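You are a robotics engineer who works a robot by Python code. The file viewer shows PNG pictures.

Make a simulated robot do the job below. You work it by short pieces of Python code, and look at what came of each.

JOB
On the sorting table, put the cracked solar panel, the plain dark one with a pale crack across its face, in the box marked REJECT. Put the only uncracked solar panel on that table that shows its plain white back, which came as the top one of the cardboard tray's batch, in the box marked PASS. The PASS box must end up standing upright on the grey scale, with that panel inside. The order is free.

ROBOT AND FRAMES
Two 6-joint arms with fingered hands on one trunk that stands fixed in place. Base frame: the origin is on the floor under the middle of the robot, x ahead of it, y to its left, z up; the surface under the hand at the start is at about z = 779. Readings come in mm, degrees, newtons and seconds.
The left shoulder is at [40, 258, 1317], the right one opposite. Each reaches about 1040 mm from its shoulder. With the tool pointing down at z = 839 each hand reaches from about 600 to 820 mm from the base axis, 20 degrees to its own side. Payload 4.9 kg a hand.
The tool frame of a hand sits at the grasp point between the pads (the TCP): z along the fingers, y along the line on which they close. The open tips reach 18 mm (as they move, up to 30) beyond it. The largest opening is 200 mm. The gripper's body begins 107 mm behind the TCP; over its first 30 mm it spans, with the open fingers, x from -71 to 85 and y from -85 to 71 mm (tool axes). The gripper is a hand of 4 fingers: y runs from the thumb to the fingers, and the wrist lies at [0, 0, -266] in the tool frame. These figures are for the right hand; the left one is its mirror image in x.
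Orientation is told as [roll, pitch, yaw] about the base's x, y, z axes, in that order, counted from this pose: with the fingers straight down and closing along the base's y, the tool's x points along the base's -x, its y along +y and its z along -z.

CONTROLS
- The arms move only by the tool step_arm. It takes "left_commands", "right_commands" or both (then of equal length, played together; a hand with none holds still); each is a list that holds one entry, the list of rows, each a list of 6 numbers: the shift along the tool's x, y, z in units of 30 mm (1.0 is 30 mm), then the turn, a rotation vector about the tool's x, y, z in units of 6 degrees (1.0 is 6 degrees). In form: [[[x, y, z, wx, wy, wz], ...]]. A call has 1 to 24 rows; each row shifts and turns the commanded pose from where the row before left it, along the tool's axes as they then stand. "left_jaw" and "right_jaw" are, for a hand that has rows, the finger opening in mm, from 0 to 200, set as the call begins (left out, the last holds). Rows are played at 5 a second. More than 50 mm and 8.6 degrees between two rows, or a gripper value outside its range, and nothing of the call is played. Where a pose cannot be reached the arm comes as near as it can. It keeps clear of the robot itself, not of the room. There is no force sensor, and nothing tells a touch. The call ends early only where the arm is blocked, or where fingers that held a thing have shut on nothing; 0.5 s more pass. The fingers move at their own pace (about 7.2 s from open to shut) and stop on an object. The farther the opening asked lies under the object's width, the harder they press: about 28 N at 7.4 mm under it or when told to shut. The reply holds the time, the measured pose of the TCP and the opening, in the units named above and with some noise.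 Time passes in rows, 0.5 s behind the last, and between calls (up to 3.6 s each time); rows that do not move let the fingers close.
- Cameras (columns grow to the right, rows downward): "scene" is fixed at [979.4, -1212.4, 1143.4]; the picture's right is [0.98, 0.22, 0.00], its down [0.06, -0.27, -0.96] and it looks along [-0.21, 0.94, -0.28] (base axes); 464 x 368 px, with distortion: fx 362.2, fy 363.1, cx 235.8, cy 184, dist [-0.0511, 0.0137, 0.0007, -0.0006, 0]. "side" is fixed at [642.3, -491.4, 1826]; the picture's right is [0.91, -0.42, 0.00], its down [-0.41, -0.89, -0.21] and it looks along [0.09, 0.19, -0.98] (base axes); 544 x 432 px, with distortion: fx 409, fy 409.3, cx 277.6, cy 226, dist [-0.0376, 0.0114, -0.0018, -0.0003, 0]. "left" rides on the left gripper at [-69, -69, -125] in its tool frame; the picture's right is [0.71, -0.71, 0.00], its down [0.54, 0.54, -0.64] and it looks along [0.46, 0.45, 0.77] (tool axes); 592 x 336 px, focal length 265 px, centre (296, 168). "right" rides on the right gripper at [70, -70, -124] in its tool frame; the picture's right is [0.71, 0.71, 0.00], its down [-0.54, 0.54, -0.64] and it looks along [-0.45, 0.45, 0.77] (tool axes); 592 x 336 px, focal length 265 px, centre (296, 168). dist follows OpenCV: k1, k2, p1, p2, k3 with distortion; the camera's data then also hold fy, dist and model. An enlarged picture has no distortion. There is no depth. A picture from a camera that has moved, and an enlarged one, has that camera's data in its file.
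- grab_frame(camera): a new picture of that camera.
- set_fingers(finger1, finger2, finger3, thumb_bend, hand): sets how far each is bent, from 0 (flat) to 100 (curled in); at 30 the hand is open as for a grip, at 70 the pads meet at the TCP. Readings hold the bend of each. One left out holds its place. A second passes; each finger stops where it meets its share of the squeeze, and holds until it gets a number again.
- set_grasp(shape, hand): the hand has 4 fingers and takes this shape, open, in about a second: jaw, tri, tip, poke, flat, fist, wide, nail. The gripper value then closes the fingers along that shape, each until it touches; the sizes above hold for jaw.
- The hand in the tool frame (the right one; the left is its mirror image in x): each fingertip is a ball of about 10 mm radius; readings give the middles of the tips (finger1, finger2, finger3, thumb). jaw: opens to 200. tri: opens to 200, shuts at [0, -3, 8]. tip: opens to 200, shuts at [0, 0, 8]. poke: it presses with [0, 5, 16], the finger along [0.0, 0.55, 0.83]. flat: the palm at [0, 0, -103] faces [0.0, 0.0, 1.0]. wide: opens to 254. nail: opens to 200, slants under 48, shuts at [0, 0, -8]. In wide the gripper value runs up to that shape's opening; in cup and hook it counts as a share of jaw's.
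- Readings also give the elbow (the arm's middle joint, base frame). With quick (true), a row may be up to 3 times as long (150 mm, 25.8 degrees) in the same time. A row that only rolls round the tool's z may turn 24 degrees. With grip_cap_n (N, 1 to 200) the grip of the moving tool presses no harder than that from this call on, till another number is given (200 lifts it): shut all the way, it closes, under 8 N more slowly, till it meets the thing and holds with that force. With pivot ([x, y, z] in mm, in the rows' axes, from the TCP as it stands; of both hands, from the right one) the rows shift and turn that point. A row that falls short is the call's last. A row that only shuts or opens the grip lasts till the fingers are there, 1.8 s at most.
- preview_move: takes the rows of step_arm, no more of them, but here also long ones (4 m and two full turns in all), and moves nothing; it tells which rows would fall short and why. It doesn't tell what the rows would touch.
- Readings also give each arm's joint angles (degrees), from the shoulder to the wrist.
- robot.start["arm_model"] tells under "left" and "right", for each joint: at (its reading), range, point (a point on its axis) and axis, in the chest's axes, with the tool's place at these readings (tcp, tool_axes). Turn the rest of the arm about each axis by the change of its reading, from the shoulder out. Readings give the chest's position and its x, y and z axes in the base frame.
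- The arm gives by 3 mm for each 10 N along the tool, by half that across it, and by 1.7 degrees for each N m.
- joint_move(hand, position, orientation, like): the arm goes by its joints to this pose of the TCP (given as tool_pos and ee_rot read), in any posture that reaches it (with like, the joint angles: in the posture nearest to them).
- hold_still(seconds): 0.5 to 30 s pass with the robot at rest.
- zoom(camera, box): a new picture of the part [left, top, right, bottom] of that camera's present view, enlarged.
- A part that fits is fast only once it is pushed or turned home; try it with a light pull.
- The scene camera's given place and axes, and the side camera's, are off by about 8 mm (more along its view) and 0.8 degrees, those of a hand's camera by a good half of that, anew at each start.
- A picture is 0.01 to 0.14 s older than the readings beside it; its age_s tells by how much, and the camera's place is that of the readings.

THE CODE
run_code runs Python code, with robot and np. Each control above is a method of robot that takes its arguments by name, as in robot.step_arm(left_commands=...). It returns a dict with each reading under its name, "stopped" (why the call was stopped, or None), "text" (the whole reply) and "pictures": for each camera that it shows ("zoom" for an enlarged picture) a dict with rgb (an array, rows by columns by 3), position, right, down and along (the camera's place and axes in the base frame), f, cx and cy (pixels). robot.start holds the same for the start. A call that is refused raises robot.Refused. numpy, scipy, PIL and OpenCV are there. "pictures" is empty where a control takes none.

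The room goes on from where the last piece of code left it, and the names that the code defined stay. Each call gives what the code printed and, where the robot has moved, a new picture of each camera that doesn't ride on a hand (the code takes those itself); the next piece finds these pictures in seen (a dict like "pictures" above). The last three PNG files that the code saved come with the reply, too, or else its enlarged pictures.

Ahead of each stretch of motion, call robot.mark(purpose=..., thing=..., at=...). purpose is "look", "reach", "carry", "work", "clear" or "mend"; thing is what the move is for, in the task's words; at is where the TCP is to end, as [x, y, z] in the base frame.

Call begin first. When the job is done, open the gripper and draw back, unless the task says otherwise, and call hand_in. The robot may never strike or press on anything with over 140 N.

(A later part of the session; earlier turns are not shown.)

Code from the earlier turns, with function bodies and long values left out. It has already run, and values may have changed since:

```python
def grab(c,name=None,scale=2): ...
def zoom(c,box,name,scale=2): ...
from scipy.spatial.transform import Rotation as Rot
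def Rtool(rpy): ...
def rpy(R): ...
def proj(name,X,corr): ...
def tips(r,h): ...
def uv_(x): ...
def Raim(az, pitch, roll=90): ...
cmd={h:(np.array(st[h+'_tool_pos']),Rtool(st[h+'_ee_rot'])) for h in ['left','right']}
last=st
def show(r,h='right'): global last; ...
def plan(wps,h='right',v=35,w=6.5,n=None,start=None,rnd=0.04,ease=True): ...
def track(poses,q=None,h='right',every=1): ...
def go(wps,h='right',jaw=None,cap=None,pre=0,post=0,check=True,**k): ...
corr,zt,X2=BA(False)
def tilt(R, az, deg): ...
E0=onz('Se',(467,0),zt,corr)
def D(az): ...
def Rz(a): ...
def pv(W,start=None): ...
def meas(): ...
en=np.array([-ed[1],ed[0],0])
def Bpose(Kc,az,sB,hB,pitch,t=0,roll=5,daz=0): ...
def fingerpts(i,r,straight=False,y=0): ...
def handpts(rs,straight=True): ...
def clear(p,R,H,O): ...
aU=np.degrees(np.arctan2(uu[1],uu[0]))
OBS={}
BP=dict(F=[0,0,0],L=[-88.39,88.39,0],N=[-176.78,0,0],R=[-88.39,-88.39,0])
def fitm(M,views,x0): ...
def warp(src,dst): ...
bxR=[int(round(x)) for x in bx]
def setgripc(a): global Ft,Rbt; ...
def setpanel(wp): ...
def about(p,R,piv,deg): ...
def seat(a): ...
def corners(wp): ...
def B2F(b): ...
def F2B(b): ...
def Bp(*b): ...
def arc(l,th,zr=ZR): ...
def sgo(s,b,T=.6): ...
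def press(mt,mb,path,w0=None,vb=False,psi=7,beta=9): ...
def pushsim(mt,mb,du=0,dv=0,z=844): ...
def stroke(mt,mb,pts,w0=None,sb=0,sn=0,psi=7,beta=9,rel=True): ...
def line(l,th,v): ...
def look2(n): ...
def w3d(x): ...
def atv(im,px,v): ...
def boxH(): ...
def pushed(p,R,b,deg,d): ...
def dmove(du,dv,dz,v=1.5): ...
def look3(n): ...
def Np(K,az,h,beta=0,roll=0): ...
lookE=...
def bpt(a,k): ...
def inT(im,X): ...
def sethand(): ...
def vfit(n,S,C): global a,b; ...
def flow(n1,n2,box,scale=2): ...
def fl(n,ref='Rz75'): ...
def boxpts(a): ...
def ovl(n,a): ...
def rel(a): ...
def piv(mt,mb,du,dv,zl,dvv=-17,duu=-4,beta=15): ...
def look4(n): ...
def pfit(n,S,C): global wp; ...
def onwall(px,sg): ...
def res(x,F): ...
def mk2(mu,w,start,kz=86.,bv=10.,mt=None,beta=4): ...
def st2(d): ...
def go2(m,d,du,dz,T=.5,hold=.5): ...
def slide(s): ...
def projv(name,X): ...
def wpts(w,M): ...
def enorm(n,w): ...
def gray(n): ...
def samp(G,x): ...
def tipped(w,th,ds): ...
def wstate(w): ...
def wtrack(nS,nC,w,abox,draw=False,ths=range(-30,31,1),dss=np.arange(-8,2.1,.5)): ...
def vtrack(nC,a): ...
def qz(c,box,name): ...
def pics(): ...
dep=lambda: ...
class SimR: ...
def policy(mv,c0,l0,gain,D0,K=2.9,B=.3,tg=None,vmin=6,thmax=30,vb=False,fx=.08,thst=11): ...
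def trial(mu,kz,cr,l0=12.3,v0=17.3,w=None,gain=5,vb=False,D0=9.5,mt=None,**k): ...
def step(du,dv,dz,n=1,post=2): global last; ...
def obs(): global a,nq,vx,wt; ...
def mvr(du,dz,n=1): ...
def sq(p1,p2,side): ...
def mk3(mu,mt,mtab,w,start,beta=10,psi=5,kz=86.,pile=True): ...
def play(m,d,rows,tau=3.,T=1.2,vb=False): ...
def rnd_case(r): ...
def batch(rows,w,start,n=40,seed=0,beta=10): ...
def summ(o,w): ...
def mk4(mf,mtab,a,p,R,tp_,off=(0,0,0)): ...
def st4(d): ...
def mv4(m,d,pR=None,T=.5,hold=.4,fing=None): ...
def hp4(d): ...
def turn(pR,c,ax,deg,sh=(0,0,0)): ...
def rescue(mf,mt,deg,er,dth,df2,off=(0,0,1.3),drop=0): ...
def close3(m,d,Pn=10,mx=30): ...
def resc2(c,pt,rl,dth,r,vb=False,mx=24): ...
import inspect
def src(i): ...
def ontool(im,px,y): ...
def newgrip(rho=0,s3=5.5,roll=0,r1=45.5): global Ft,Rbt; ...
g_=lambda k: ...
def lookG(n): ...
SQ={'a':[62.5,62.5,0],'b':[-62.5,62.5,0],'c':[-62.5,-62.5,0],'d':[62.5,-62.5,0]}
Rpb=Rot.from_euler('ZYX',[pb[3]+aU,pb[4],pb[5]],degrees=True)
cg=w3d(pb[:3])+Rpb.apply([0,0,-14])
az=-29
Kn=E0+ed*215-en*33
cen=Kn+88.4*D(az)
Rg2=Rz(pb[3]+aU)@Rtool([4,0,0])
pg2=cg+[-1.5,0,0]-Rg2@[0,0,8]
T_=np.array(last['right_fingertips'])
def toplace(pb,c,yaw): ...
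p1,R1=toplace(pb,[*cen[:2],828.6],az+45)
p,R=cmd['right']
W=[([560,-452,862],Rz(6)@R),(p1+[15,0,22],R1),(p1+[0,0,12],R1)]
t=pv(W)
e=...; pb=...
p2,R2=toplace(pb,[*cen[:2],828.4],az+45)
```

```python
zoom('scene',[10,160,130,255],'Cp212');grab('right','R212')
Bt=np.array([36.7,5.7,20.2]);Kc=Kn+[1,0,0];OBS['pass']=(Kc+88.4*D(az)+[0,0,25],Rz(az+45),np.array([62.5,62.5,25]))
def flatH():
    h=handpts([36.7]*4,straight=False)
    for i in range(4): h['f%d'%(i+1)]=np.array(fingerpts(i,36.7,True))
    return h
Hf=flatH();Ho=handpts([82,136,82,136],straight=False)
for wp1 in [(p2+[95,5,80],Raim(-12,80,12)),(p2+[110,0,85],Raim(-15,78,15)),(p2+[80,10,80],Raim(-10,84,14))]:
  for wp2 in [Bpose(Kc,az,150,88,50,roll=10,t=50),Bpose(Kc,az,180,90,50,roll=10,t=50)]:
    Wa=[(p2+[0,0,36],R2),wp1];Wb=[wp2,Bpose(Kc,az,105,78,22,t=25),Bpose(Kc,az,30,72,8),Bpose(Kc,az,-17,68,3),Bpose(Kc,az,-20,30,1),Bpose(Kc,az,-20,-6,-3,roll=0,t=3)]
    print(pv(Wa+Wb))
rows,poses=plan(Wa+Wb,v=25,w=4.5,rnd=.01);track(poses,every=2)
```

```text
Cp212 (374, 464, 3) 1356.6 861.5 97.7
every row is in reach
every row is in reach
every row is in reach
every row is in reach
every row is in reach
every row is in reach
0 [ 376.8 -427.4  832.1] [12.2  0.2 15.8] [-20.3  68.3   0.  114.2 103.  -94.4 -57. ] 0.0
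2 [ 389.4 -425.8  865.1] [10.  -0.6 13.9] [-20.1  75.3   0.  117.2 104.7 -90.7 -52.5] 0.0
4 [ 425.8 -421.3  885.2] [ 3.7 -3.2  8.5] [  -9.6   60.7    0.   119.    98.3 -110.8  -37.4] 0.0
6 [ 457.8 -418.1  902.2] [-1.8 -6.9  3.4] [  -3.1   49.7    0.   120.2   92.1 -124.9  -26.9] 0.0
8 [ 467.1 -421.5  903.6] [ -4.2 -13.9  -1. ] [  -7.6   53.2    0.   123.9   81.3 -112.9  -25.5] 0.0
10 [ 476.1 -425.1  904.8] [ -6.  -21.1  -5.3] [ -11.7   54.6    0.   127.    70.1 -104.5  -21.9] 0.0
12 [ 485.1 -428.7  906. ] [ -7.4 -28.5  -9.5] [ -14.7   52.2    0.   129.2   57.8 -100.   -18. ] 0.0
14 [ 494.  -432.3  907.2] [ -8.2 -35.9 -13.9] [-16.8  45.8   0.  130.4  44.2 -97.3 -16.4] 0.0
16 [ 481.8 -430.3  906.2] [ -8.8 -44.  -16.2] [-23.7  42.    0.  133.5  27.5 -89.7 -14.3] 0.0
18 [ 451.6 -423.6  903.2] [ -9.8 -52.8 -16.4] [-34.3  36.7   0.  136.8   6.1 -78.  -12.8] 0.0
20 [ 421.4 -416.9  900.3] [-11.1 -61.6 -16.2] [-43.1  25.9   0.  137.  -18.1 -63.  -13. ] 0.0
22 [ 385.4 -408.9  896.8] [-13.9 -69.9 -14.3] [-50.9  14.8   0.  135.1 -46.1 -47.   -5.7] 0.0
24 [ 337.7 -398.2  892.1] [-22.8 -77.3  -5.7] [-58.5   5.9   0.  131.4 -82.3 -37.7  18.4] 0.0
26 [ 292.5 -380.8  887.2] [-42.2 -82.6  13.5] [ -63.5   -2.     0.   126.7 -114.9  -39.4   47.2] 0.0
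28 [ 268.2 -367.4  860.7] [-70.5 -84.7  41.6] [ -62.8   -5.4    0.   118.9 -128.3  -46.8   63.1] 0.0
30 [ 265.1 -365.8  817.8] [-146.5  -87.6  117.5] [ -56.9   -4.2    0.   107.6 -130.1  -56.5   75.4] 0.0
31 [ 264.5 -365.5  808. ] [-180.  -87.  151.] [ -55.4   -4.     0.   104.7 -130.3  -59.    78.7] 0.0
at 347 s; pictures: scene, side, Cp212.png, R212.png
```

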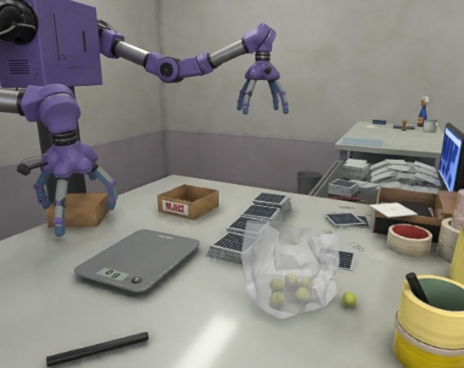

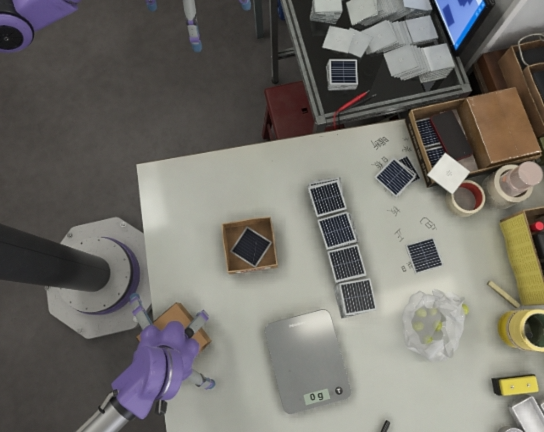

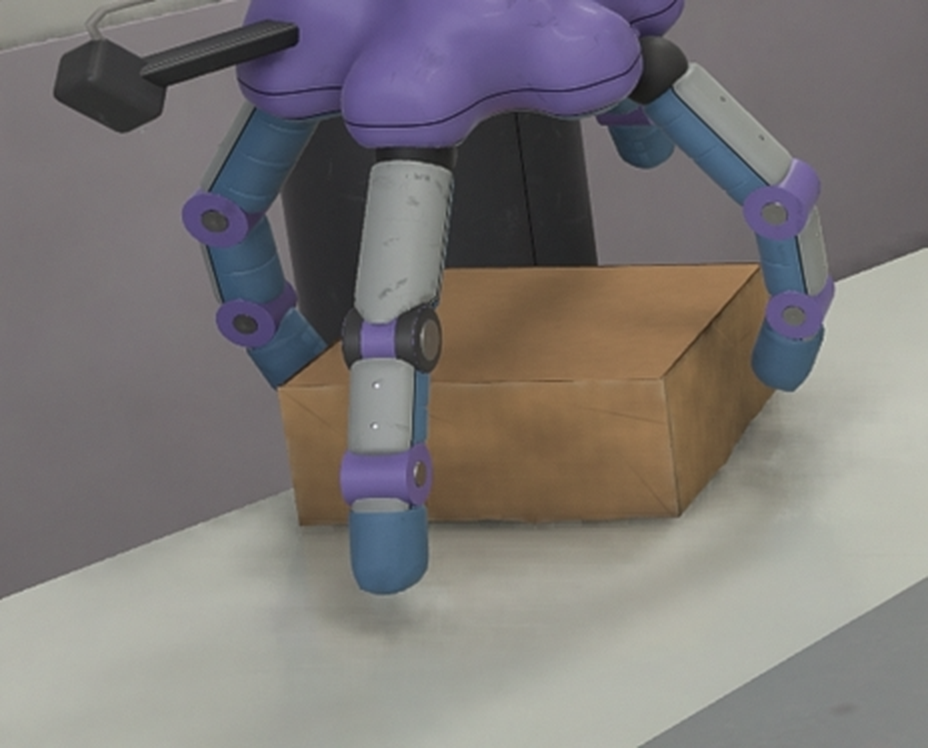

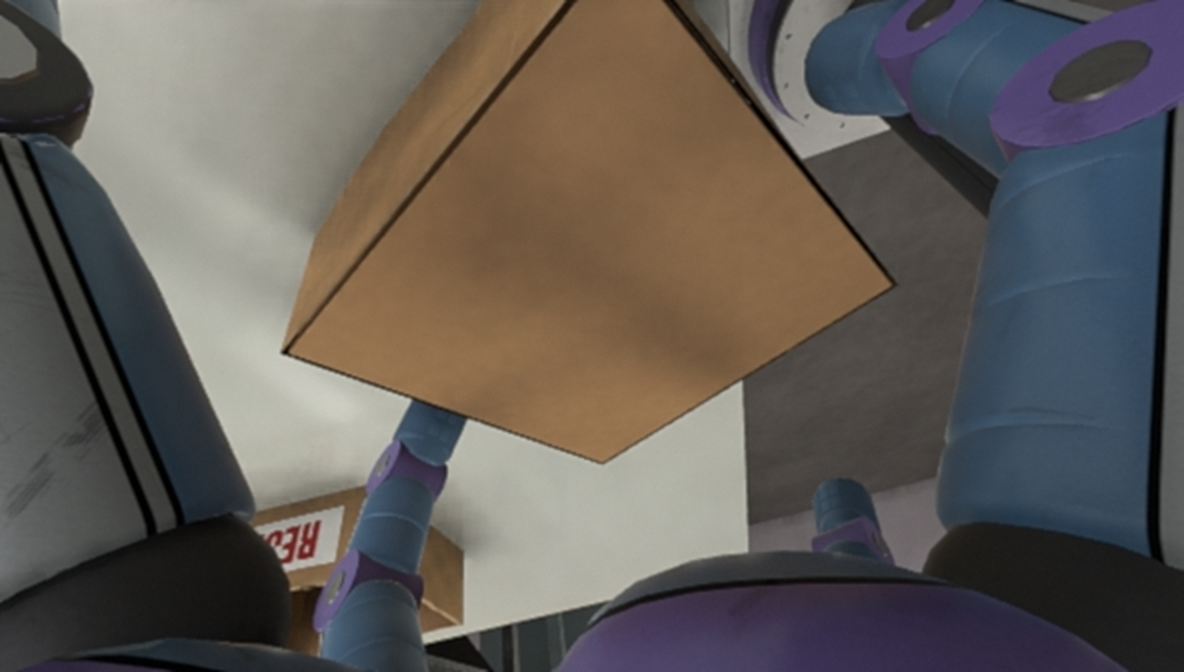

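```python
pb,e=fitm(SQ,{'R212':dict(a=(602,463),b=(895,285),d=(281,352)),'Cp212':dict(c=(277,387),d=(663,379),C=(300,525),D=(680,516))},pb);print('PASS',w3d(pb[:3]),pb[3]+aU,pb[4:],e)
az=pb[3]+aU-45;Kc=w3d(pb[:3])-88.39*D(az);Kc[2]=778.4;print(Kc,az,(E0-Kc)@en);OBS['pass']=(Kc+88.4*D(az)+[0,0,25],Rz(az+45),np.array([62.5,62.5,25]))
Wa=[(p2+[0,0,42],R2),(p2+[90,8,82],Raim(-12,80,12))]
Wb=[Bpose(Kc,az,160,90,50,roll=10,t=45),Bpose(Kc,az,110,86,24,t=22),Bpose(Kc,az,35,80,9),Bpose(Kc,az,-20,76,1,roll=3)]
O_=[OBS[k] for k in ('pass','rej','scale','tab')]
rows,poses=plan(Wa,v=18,w=4,rnd=.04);print([clear(p,R,Ho,O_) for p,R in poses])
rows,poses=plan(Wb,v=15,w=3,rnd=.03,start=poses[-1]);cl=[clear(p,R,Hf,O_) for p,R in poses];print(len(rows),[c for c in cl if c]);track(poses,q=np.array([-3,50,0,120,90,-120,-27.]),every=3);t=pv(Wa+Wb);print(t)
if 'every row' in t and not any(cl):
    go(Wa,v=18,w=4,rnd=.04);show(robot.set_grasp(shape='flat',hand='right'))
    grab('right','R213')
```

```text
PASS [ 379.6 -427.3  828. ] 15.764627350660334 [-0.3 -0.4] 2.0
[ 302.4 -384.1  778.4] -29.235372649339666 32.044627008478905
[{'f1': 11.7, 'f3': 6.3}, {'f1': 12.2, 'f3': 6.9}, {}, {}, {}, {}, {}, {}, {}, {}, {}]
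33 []
0 [ 467.2 -419.8  904.3] [ -2.4 -10.7  -0.4] [  -4.6   51.1    0.   121.6   86.8 -118.7  -25.5] 0.0
3 [ 469.7 -422.1  905.1] [ -4.5 -17.3  -4.1] [ -10.    55.3    0.   125.7   76.7 -107.6  -22.7] 0.0
6 [ 472.5 -424.7  906. ] [ -6.2 -24.6  -8.1] [-15.1  57.    0.  129.4  64.8 -99.9 -17.4] 0.0
9 [ 475.2 -427.3  906.9] [ -7.5 -32.  -12.2] [-18.9  53.7   0.  132.1  51.6 -96.8 -12.8] 0.0
12 [ 474.3 -429.1  907.6] [ -8.4 -39.6 -15.8] [-22.7  47.2   0.  134.1  36.6 -93.9 -11.1] 0.0
15 [ 453.1 -426.2  907.3] [ -9.1 -48.2 -16.7] [-31.9  44.2   0.  137.4  17.7 -84.9  -8.2] 0.0
18 [ 428.8 -422.6  906.9] [-10.  -56.9 -17. ] [-40.5  35.6   0.  138.7  -4.5 -73.3  -8.5] 0.0
21 [ 402.2 -418.   906. ] [-11.4 -65.5 -16.7] [-47.7  24.1   0.  137.6 -28.8 -58.4  -7.6] 0.0
24 [ 361.9 -407.7  902.3] [-16.4 -72.8 -12.1] [-55.4  12.7   0.  135.3 -58.2 -43.8   2.6] 0.0
27 [ 320.  -395.3  898.1] [-27.4 -79.6  -1.5] [-61.2   3.8   0.  131.  -93.3 -37.9  28.2] 0.0
30 [ 280.9 -375.9  893.5] [-47.8 -85.2  18.6] [ -64.8   -4.1    0.   126.  -121.8  -41.7   55.5] 0.0
32 [ 266.1 -368.1  891.7] [-71.6 -86.8  42.3] [ -65.8   -6.4    0.   123.9 -129.   -45.4   64.1] 0.0
every row is in reach
t 349.7 stop None pos [469.1, -419.3, 902.4] rot [-2.3, -9.9, 0.3] gap 145.1 bend [41.0, 12.0, 41.0, 11.0]
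  q [-3.5, 49.7, 0.0, 120.7, 87.7, -120.9, -26.1] tips [[81.9, -0.2, 7.5], [-0.9, 136.0, -7.2], [-81.4, 0.1, 8.0], [-0.2, -135.7, -8.3]]
  cmd [ 466.8 -419.4  904.2] [-2.1 -9.8  0.2]
   ["right joints allow a turn about the tool's z of: [190.0, -140.0]"]
t 350.6 stop None pos [468.7, -419.4, 902.4] rot [-2.3, -10.0, 0.3] gap 195.5 bend [57.0, 56.0, 56.0, 76.0]
  q [-3.6, 49.8, 0.0, 120.7, 87.7, -120.9, -26.1] tips [[34.4, 4.2, 19.0], [-1.3, 35.9, 18.8], [-35.2, 3.6, 20.4], [0.2, 23.3, -7.6]]
  cmd [ 466.8 -419.4  904.2] [-2.1 -9.8  0.2]
at 351 s; pictures: scene, side, R213.png
```

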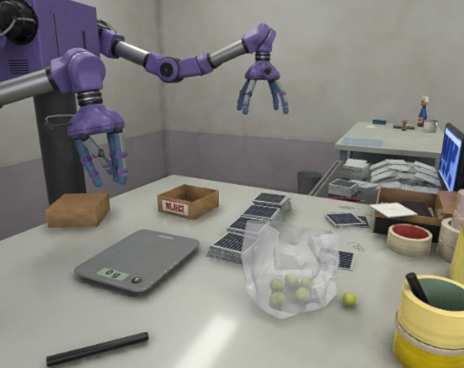

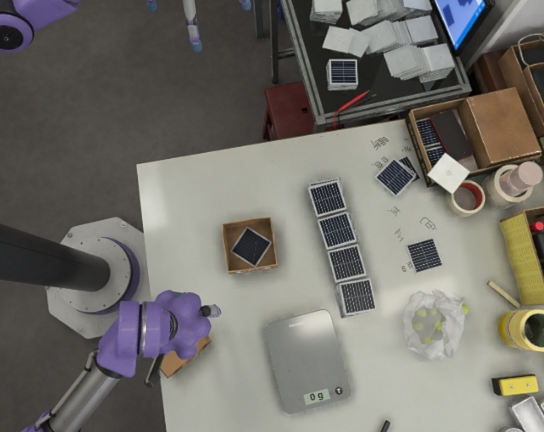

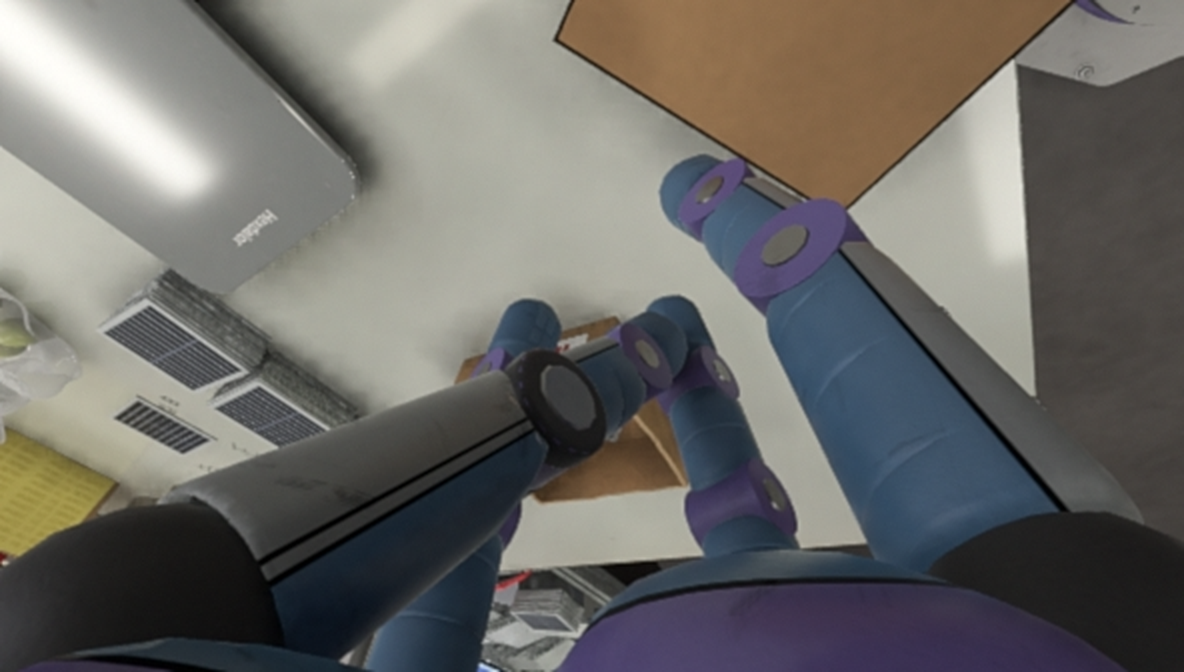

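```python
Wb=[Bpose(Kc,az,160,90,50,roll=10,t=45),Bpose(Kc,az,110,86,24,t=22),Bpose(Kc,az,35,79,9),Bpose(Kc,az,-20,71,1,roll=3)]
go(Wb,v=15,w=3,rnd=.03);T_=[((x-Kc)@Rz(az)) for x in tips(last,'right')];print(T_)
if max(t[0] for t in T_)<-15:
    go([Bpose(Kc,az,-21,30,-1,roll=0,t=3),Bpose(Kc,az,-19,-4,-3,roll=-3,t=3)],v=14,w=2,rnd=.03);print([((x-Kc)@Rz(az)) for x in tips(last,'right')])
    show(robot.set_fingers(finger1=53,finger2=60,thumb_bend=60,hand='right'))
lookE(214)
```

```text
t 355.9 stop None pos [377.9, -412.7, 902.1] rot [-14.2, -70.5, -14.1] gap 195.5 bend [57.0, 56.0, 57.0, 79.0]
  q [-52.8, 17.0, 0.0, 136.0, -47.3, -48.4, -1.9] tips [[31.8, 4.4, 19.1], [-1.0, 34.9, 18.9], [-32.0, 4.1, 19.0], [-0.3, 26.0, -9.0]]
  cmd [ 375.6 -411.3  903.3] [-14.3 -70.5 -14.1]
   ["right joints allow a turn about the tool's z of: [170.0, -170.0]"]
t 358.2 stop None pos [267.7, -369.2, 885.5] rot [-73.1, -86.8, 44.3] gap 195.5 bend [57.0, 56.0, 57.0, 78.0]
  q [-65.1, -5.2, 0.0, 122.8, -128.1, -46.0, 64.2] tips [[31.8, 4.4, 19.1], [-0.4, 36.2, 19.0], [-32.0, 4.1, 19.0], [0.5, 27.2, -9.2]]
  cmd [ 266.1 -368.1  886.7] [-71.6 -86.8  42.3]
   ["right joints allow a turn about the tool's z of: [100.0, -230.0]"]
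[array([-19. ,  -1.1,  74.8]), array([-18.9,  32.3, 105.3]), array([-18.1,   2. , 138.5]), array([-47. ,  23.1, 105.3])]
t 360.2 stop None pos [265.8, -370.8, 808.5] rot [140.0, -85.7, -168.8] gap 195.5 bend [57.0, 56.0, 57.0, 78.0]
  q [-55.1, -3.0, 0.0, 104.5, -129.3, -59.4, 81.4] tips [[31.8, 4.4, 19.1], [-0.2, 35.0, 18.9], [-32.0, 4.1, 19.0], [0.5, 27.2, -9.2]]
  cmd [ 264.3 -368.1  809.6] [ 135.   -85.8 -164.2]
   ["right joints allow a turn about the tool's z of: [90.0, -250.0]"]
[array([-17.6,  -0.2,  -0.3]), array([-19.9,  28.8,  33.1]), array([-21.4,  -3.6,  63.3]), array([-47.9,  20.8,  30.4])]
t 361.5 stop None pos [266.0, -370.7, 808.7] rot [139.5, -85.7, -168.2] gap 30.8 bend [55.0, 53.0, 57.0, 87.0]
  q [-55.2, -3.0, 0.0, 104.7, -129.2, -59.2, 81.3] tips [[40.0, 0.0, 19.3], [-0.6, 44.3, 19.7], [-32.0, 4.1, 19.0], [-0.2, 12.2, 1.1]]
  cmd [ 264.3 -368.1  809.6] [ 135.   -85.8 -164.2]
Rz214 (336, 592, 3) 523.0 258.5 233.1
Sp214 (435, 544, 3) 1663.6 714.0 -199.7
Cp214 (374, 464, 3) 1356.6 861.5 97.7
at 361 s; pictures: scene, side, Rz214.png, Sp214.png, Cp214.png
```

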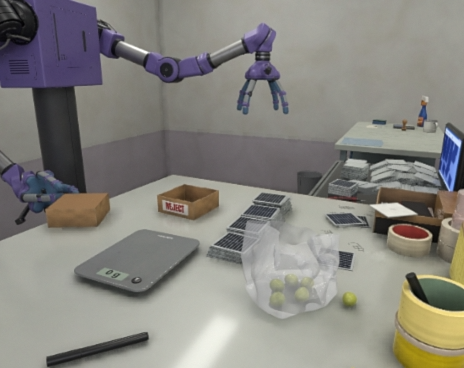

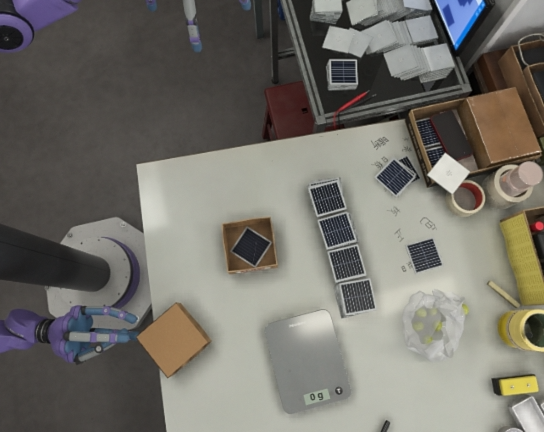

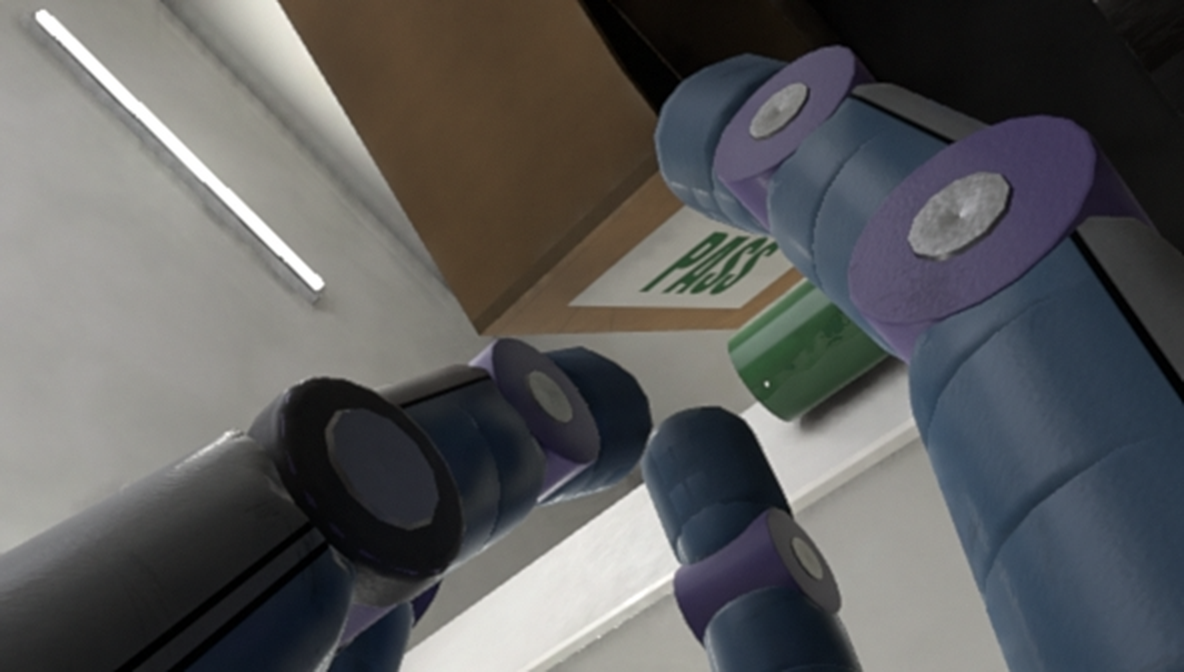

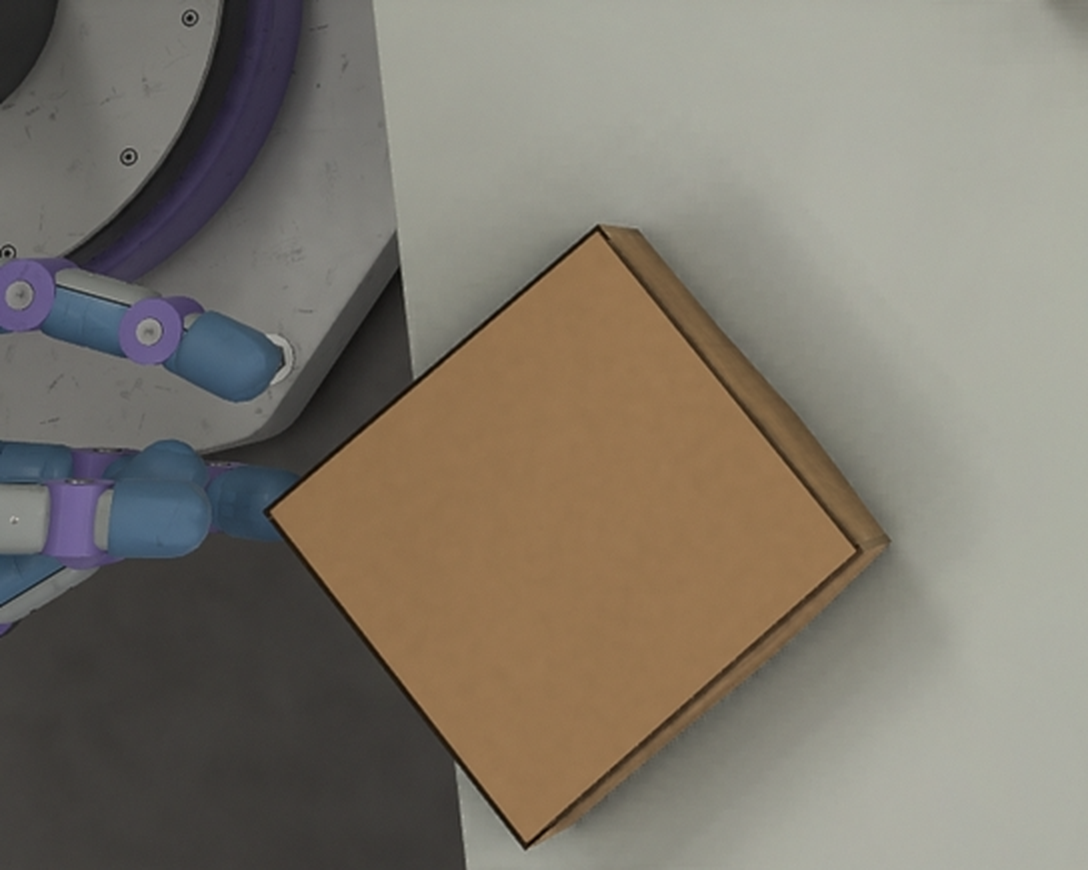

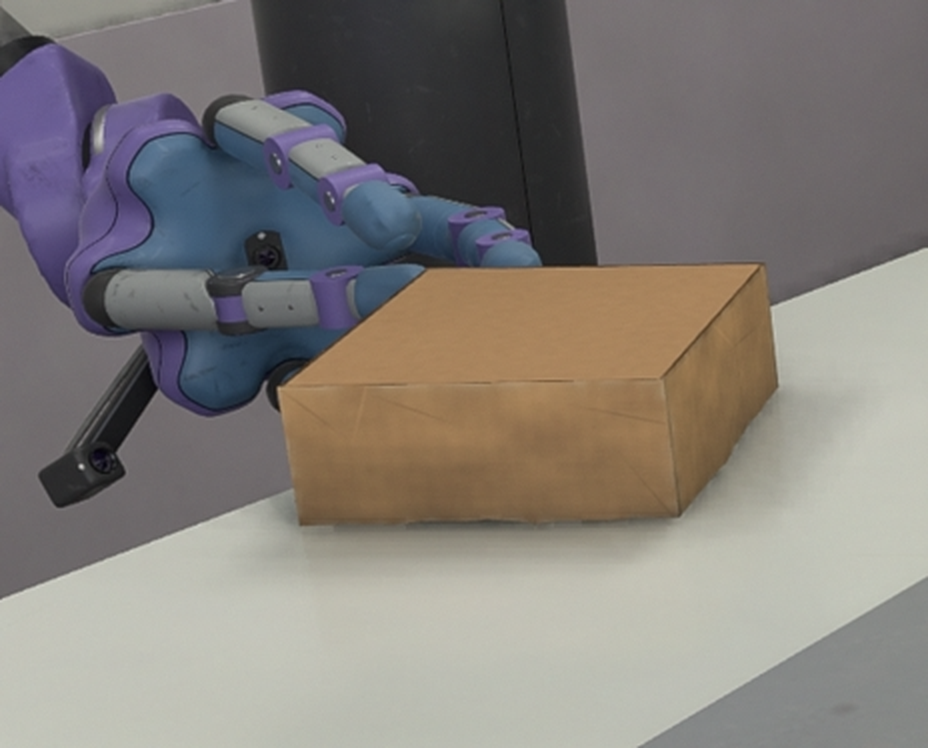

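```python
a,e=fitm(BP,{'Sp214':dict(F=(861,549),L=(599,225),R=(526,849),N=(264,511),Fb=(890,541),Lb=(638,231)),'Cp214':dict(F=(663,379),L=(765,263),R=(277,387),N=(425,266),Fb=(680,516),Rb=(300,525),Lb=(778,386))},[-648,-262,828.4,-17.6,0,0]);print(a,e)
Kc=bpt(a,'Nb');az=a[3]+aU;print(Kc,az,(E0-Kc)@en,proj('Rz214',bpt(a,'N'),corr),'seen (478,335)');Kc[2]=778.4
show(robot.hold_still(seconds=.5))
def Gpose(s,t,h,pitch,roll,tip):
    R=Raim(az,pitch,roll);return Kc+s*D(az)+t*D(az+90)+[0,0,h]-R@np.array(tip),R
tp3=np.array(last['right_fingertips'][2]);pm,Rm=meas();p,R=cmd['right'];off=(pm+Rm@tp3)-(p+R@tp3);print('off',off@Rz(az))
tg=Gpose(17,0,62,0,-3.6,tp3);print([(tg[0]+tg[1]@x-Kc)@Rz(az) for x in (tp3,[33,0,8],[0,35,8],[0,-35,8])])
```

```text
[-644.5 -257.2  828.2  -16.9    0.1   -0.1] 2.4
[ 301.  -385.4  778.4] -28.529272432622246 33.138048740333204 [477.7 328.7] seen (478,335)
t 362.0 stop None pos [266.0, -370.7, 808.7] rot [139.5, -85.7, -168.2] gap 31.6 bend [53.0, 52.0, 57.0, 90.0]
  q [-55.2, -3.0, 0.0, 104.7, -129.2, -59.2, 81.3] tips [[44.4, -0.5, 19.5], [0.1, 46.8, 18.7], [-32.0, 4.1, 19.0], [-0.4, 3.3, 4.8]]
  cmd [ 264.3 -368.1  809.6] [ 135.   -85.8 -164.2]
off [ 2.5 -1.3 -0.9]
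[array([17., -0., 62.]), array([ 6. , -0. , -3.1]), array([ 6. , 32.8, 32. ]), array([  6. , -37. ,  27.6])]
at 362 s; pictures: scene, side
```

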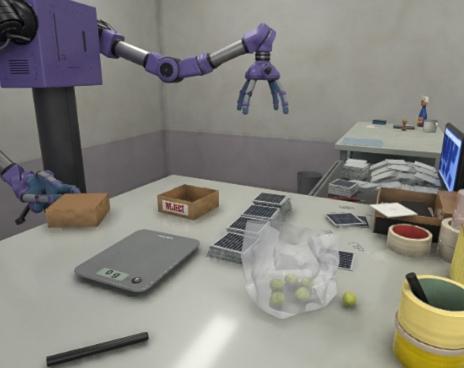

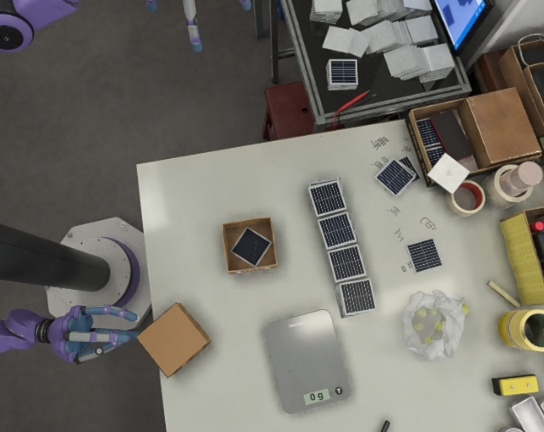

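```python
go([Gpose(-19,1,63,0,-3.6,tp3)],n=10,cap=28)
for i in range(6):
    T_=np.array(last['right_fingertips'])
    if T_[3,1]<-33 and T_[0,2]<10 and T_[1,2]<10.5: break
    show(robot.hold_still(seconds=.6))
T_=np.array(last['right_fingertips']);print([((x-Kc)@Rz(az)) for x in tips(last,'right')])
if T_[3,1]<-32 and T_[0,0]>48 and T_[0,2]<11 and T_[1,2]<11:
    tp3=T_[2];go([Gpose(15,1,63,0,-3.6,tp3)],v=8);print([((x-Kc)@Rz(az)) for x in tips(last,'right')])
def lookG(n):
    zoom('side',[119,320,159,352],'Sg%d'%n);zoom('scene',[45,180,85,212],'Cg%d'%n)
zoom('right',bxR,'Rz215');lookG(215)
for n in ('Rz215','Sg215','Cg215'): ovl(n,a)
```

```text
t 364.5 stop None pos [269.8, -370.3, 808.5] rot [92.3, -86.5, -120.8] gap 47.4 bend [53.0, 60.0, 57.0, 60.0]
  q [-56.4, -3.0, 0.0, 107.4, -128.4, -54.3, 78.4] tips [[51.4, -0.4, 8.6], [0.3, 34.7, 8.4], [-32.0, 4.1, 19.0], [0.4, -34.4, 7.9]]
  cmd [ 267.1 -368.2  809.2] [  90.   -86.4 -118.5]
   ["right joints allow a turn about the tool's z of: [90.0, -250.0]"]
[array([-25.9,   1.1, -21.2]), array([-26.2,  33. ,  31.9]), array([-15.7,   0.5,  62.3]), array([-26.7, -35.9,  27.6])]
t 366.2 stop None pos [297.9, -387.5, 806.9] rot [92.8, -86.5, -121.2] gap 47.8 bend [53.0, 60.0, 57.0, 60.0]
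  q [-53.0, 0.4, 0.0, 107.1, -123.2, -52.3, 73.9] tips [[51.4, -0.4, 8.6], [0.3, 34.7, 8.4], [-32.0, 4.1, 19.0], [-0.5, -35.0, 9.5]]
  cmd [ 296.9 -384.4  809.2] [  90.   -86.4 -118.5]
   ["right joints allow a turn about the tool's z of: [90.0, -240.0]"]
[array([  7.1,  -0.6, -22.8]), array([ 6.6, 31.4, 30.3]), array([17.2, -1.1, 60.7]), array([  7.9, -38.3,  26.9])]
Rz215 (336, 592, 3) 523.0 258.5 233.1
Sg215 (435, 544, 3) 5436.0 2128.0 -1257.1
Cg215 (374, 464, 3) 4069.7 2171.3 51.5
at 366 s; pictures: scene, side, Rz215o.png, Sg215o.png, Cg215o.png
```

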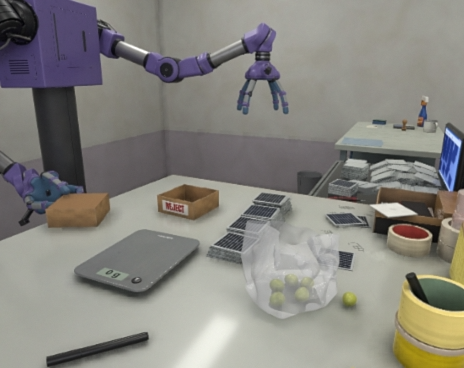

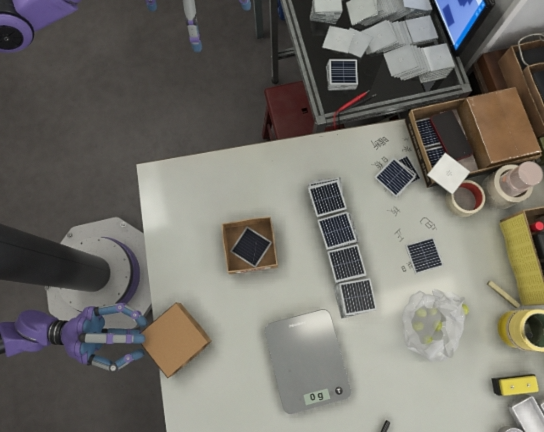

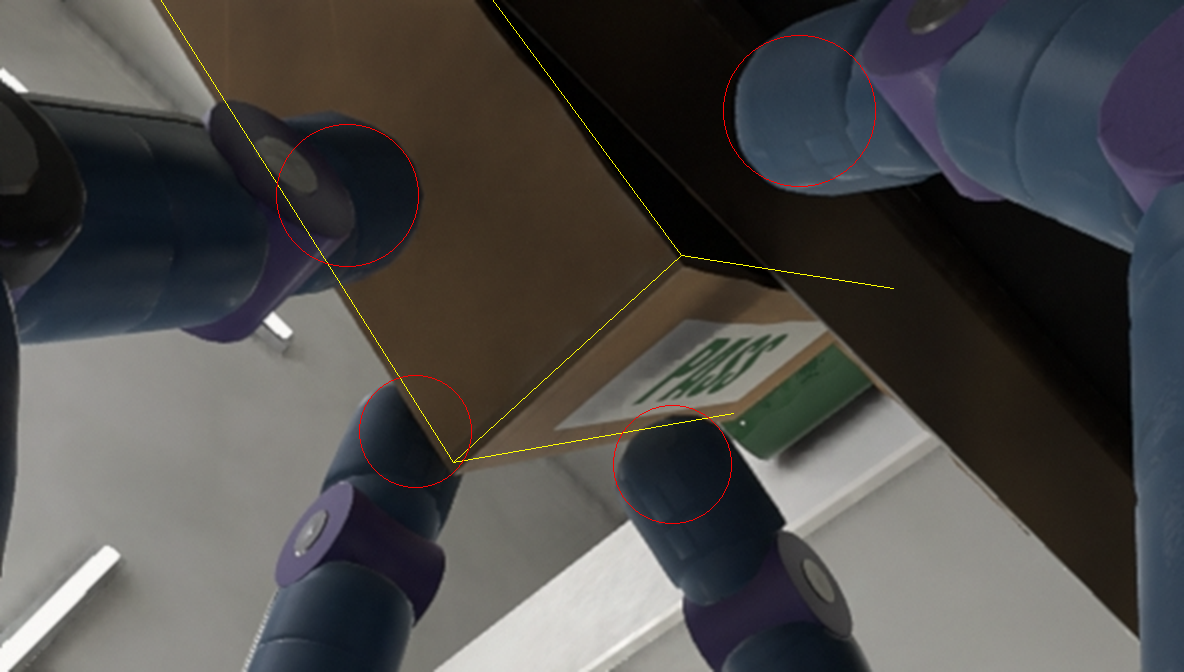

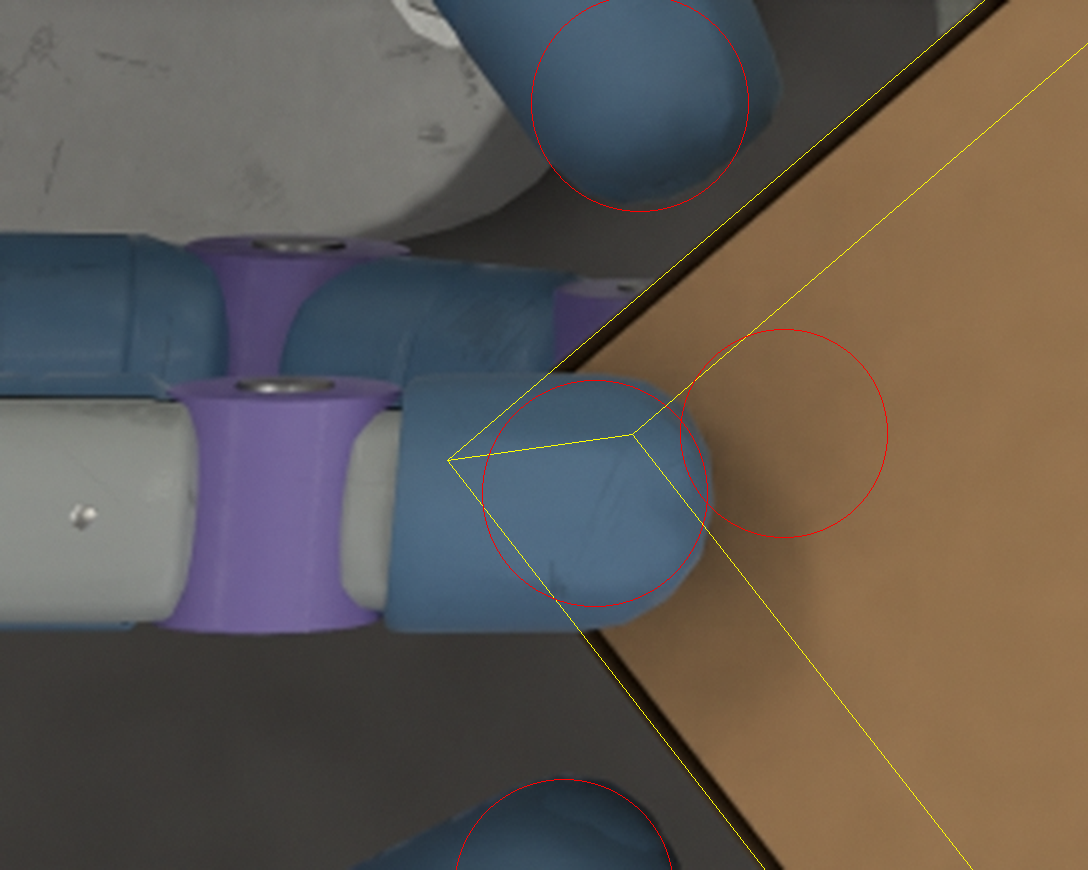

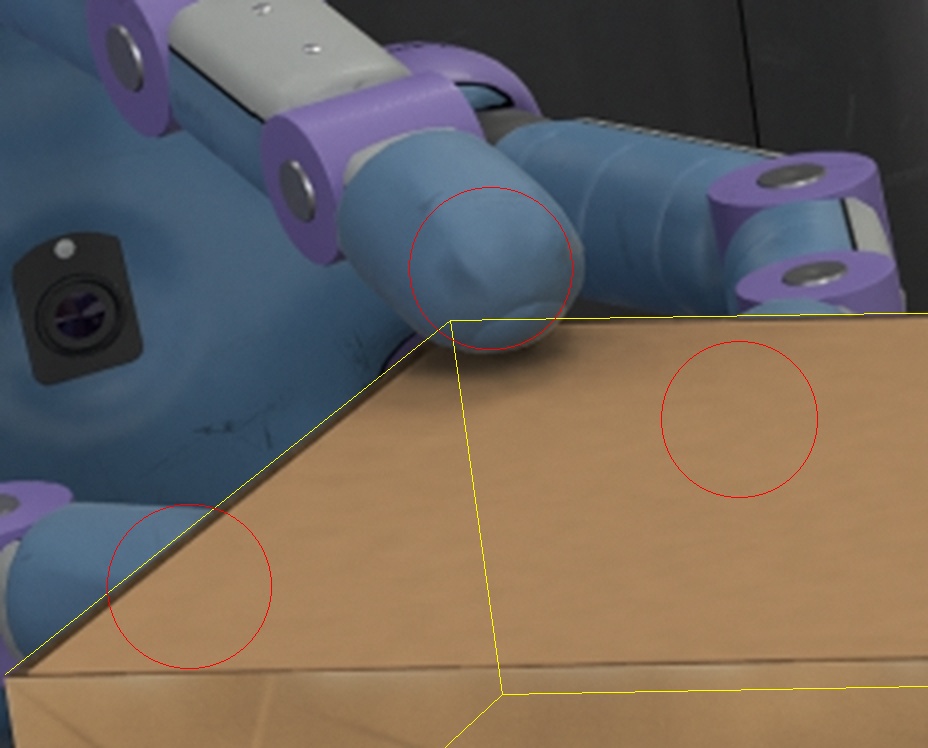

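```python
p,R=cmd['right'];go([(p+[0,0,-1]+2.0*D(az)+0.9*D(az+90),R)],n=2)
show(robot.set_fingers(finger1=57.6,finger2=63.4,thumb_bend=64.5,hand='right'));seat(a)
zoom('right',bxR,'Rz216');lookG(216)
for n in ('Rz216','Sg216','Cg216'): ovl(n,a)
```

```text
t 366.8 stop None pos [300.1, -385.4, 806.2] rot [92.4, -86.5, -121.1] gap 47.8 bend [53.0, 60.0, 57.0, 60.0]
  q [-52.7, 0.2, 0.0, 107.1, -123.2, -52.0, 73.5] tips [[51.4, -0.4, 8.6], [0.3, 34.7, 8.4], [-32.0, 4.1, 19.0], [-0.5, -35.0, 9.5]]
  cmd [ 299.1 -384.6  808.2] [  90.   -86.4 -118.5]
   ["right joints allow a turn about the tool's z of: [100.0, -240.0]"]
t 367.7 stop None pos [300.0, -385.4, 806.2] rot [92.4, -86.5, -121.0] gap 34.2 bend [57.0, 63.0, 57.0, 64.0]
  q [-52.8, 0.2, 0.0, 107.1, -123.2, -52.0, 73.6] tips [[43.2, -0.8, 7.5], [0.5, 27.7, 7.4], [-32.0, 4.1, 19.0], [0.0, -25.0, 8.4]]
  cmd [ 299.1 -384.6  808.2] [  90.   -86.4 -118.5]
[array([  6.8,   1.4, -65.3]), array([  6.6,  27.2, -20.9]), array([18. ,  1.6, 10.1]), array([  7.5, -25.5, -23.7])] side gaps [np.float64(4.55198416385149), np.float64(2.6863077150858157)]
Rz216 (336, 592, 3) 523.0 258.5 233.1
Sg216 (435, 544, 3) 5436.0 2128.0 -1257.1
Cg216 (374, 464, 3) 4069.7 2171.3 51.5
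at 368 s; pictures: scene, side, Rz216o.png, Sg216o.png, Cg216o.png
```

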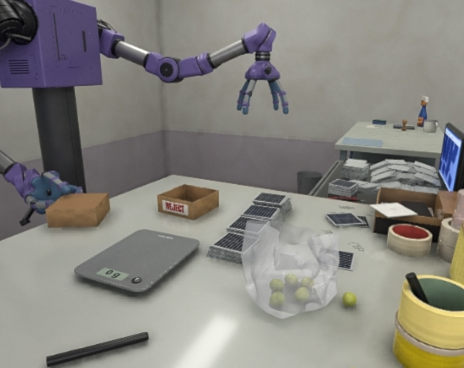

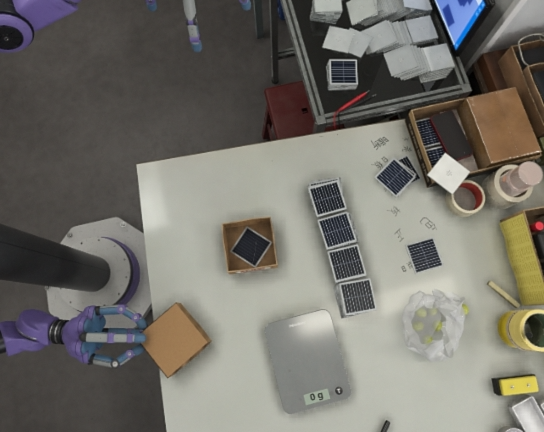

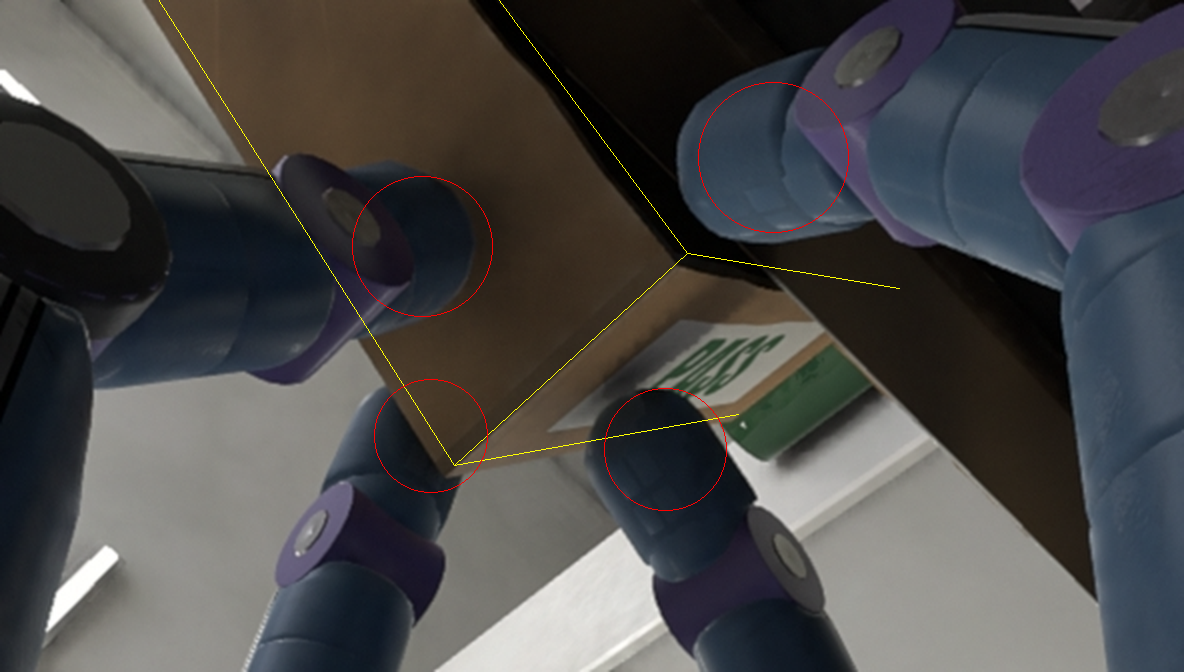

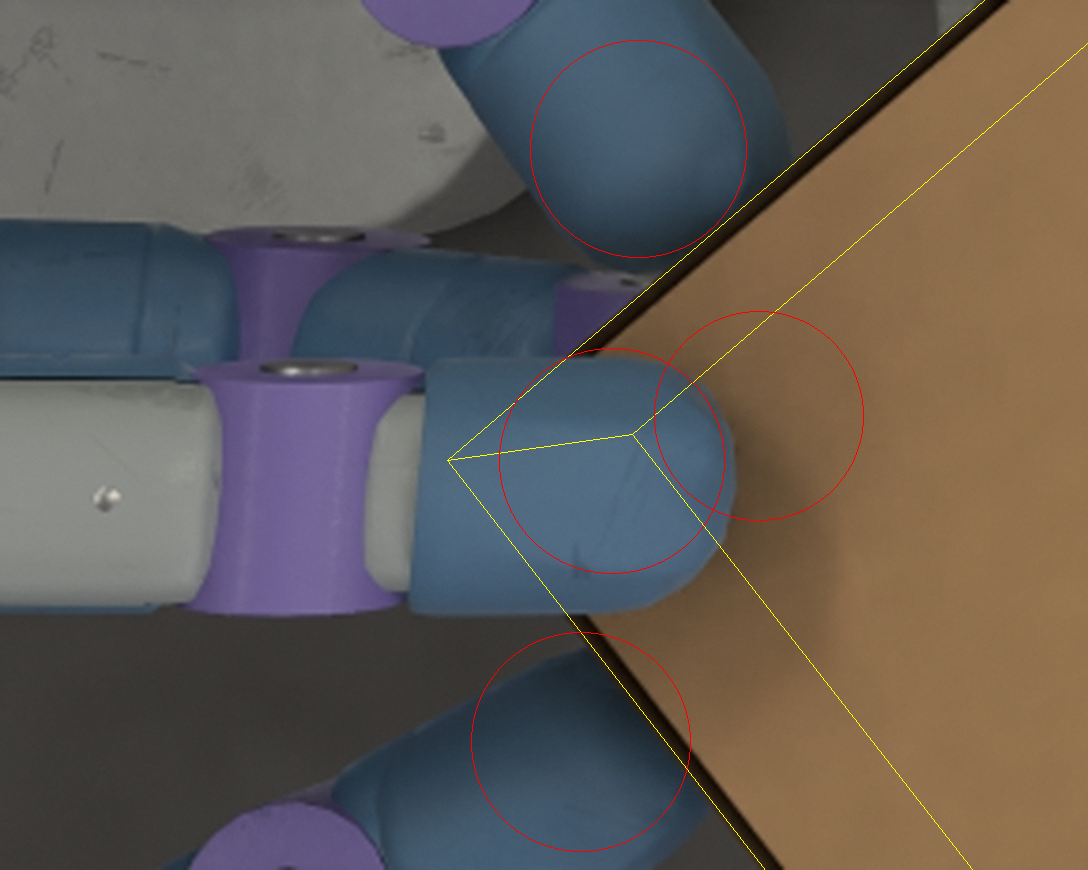

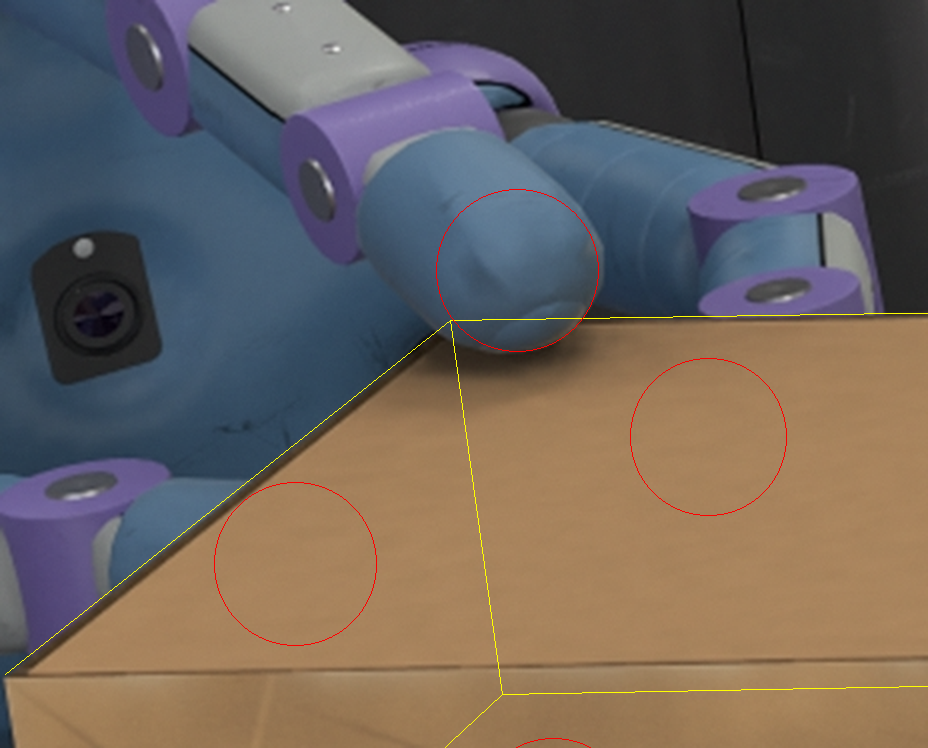

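```python
show(robot.set_fingers(finger1=65.8,hand='right'));zoom('right',bxR,'Rz217a')
for i in range(4):
    r0=last['right_fingertips'][0][0];show(robot.hold_still(seconds=.7))
    if abs(last['right_fingertips'][0][0]-r0)<.8: break
lookG(217);lookE(217)
```

```text
t 369.0 stop None pos [300.0, -385.4, 806.4] rot [94.0, -86.5, -122.5] gap 20.4 bend [62.0, 63.0, 55.0, 64.0]
  q [-52.7, 0.3, 0.0, 107.1, -123.2, -52.1, 73.7] tips [[26.6, -1.3, 10.8], [0.5, 27.7, 7.4], [-36.0, 4.5, 20.4], [0.0, -25.0, 8.4]]
  cmd [ 299.1 -384.6  808.2] [  90.   -86.4 -118.5]
Rz217a (336, 592, 3) 523.0 258.5 233.1
t 369.7 stop None pos [300.1, -385.4, 806.3] rot [94.1, -86.5, -122.7] gap 21.7 bend [62.0, 63.0, 56.0, 64.0]
  q [-52.7, 0.3, 0.0, 107.0, -123.2, -52.1, 73.7] tips [[26.9, -0.5, 10.8], [0.1, 26.5, 8.4], [-34.7, 2.8, 19.5], [0.0, -25.0, 8.4]]
  cmd [ 299.1 -384.6  808.2] [  90.   -86.4 -118.5]
Sg217 (435, 544, 3) 5436.0 2128.0 -1257.1
Cg217 (374, 464, 3) 4069.7 2171.3 51.5
Rz217 (336, 592, 3) 523.0 258.5 233.1
Sp217 (435, 544, 3) 1663.6 714.0 -199.7
Cp217 (374, 464, 3) 1356.6 861.5 97.7
at 370 s; pictures: scene, side, Rz217.png, Sp217.png, Cp217.png
```

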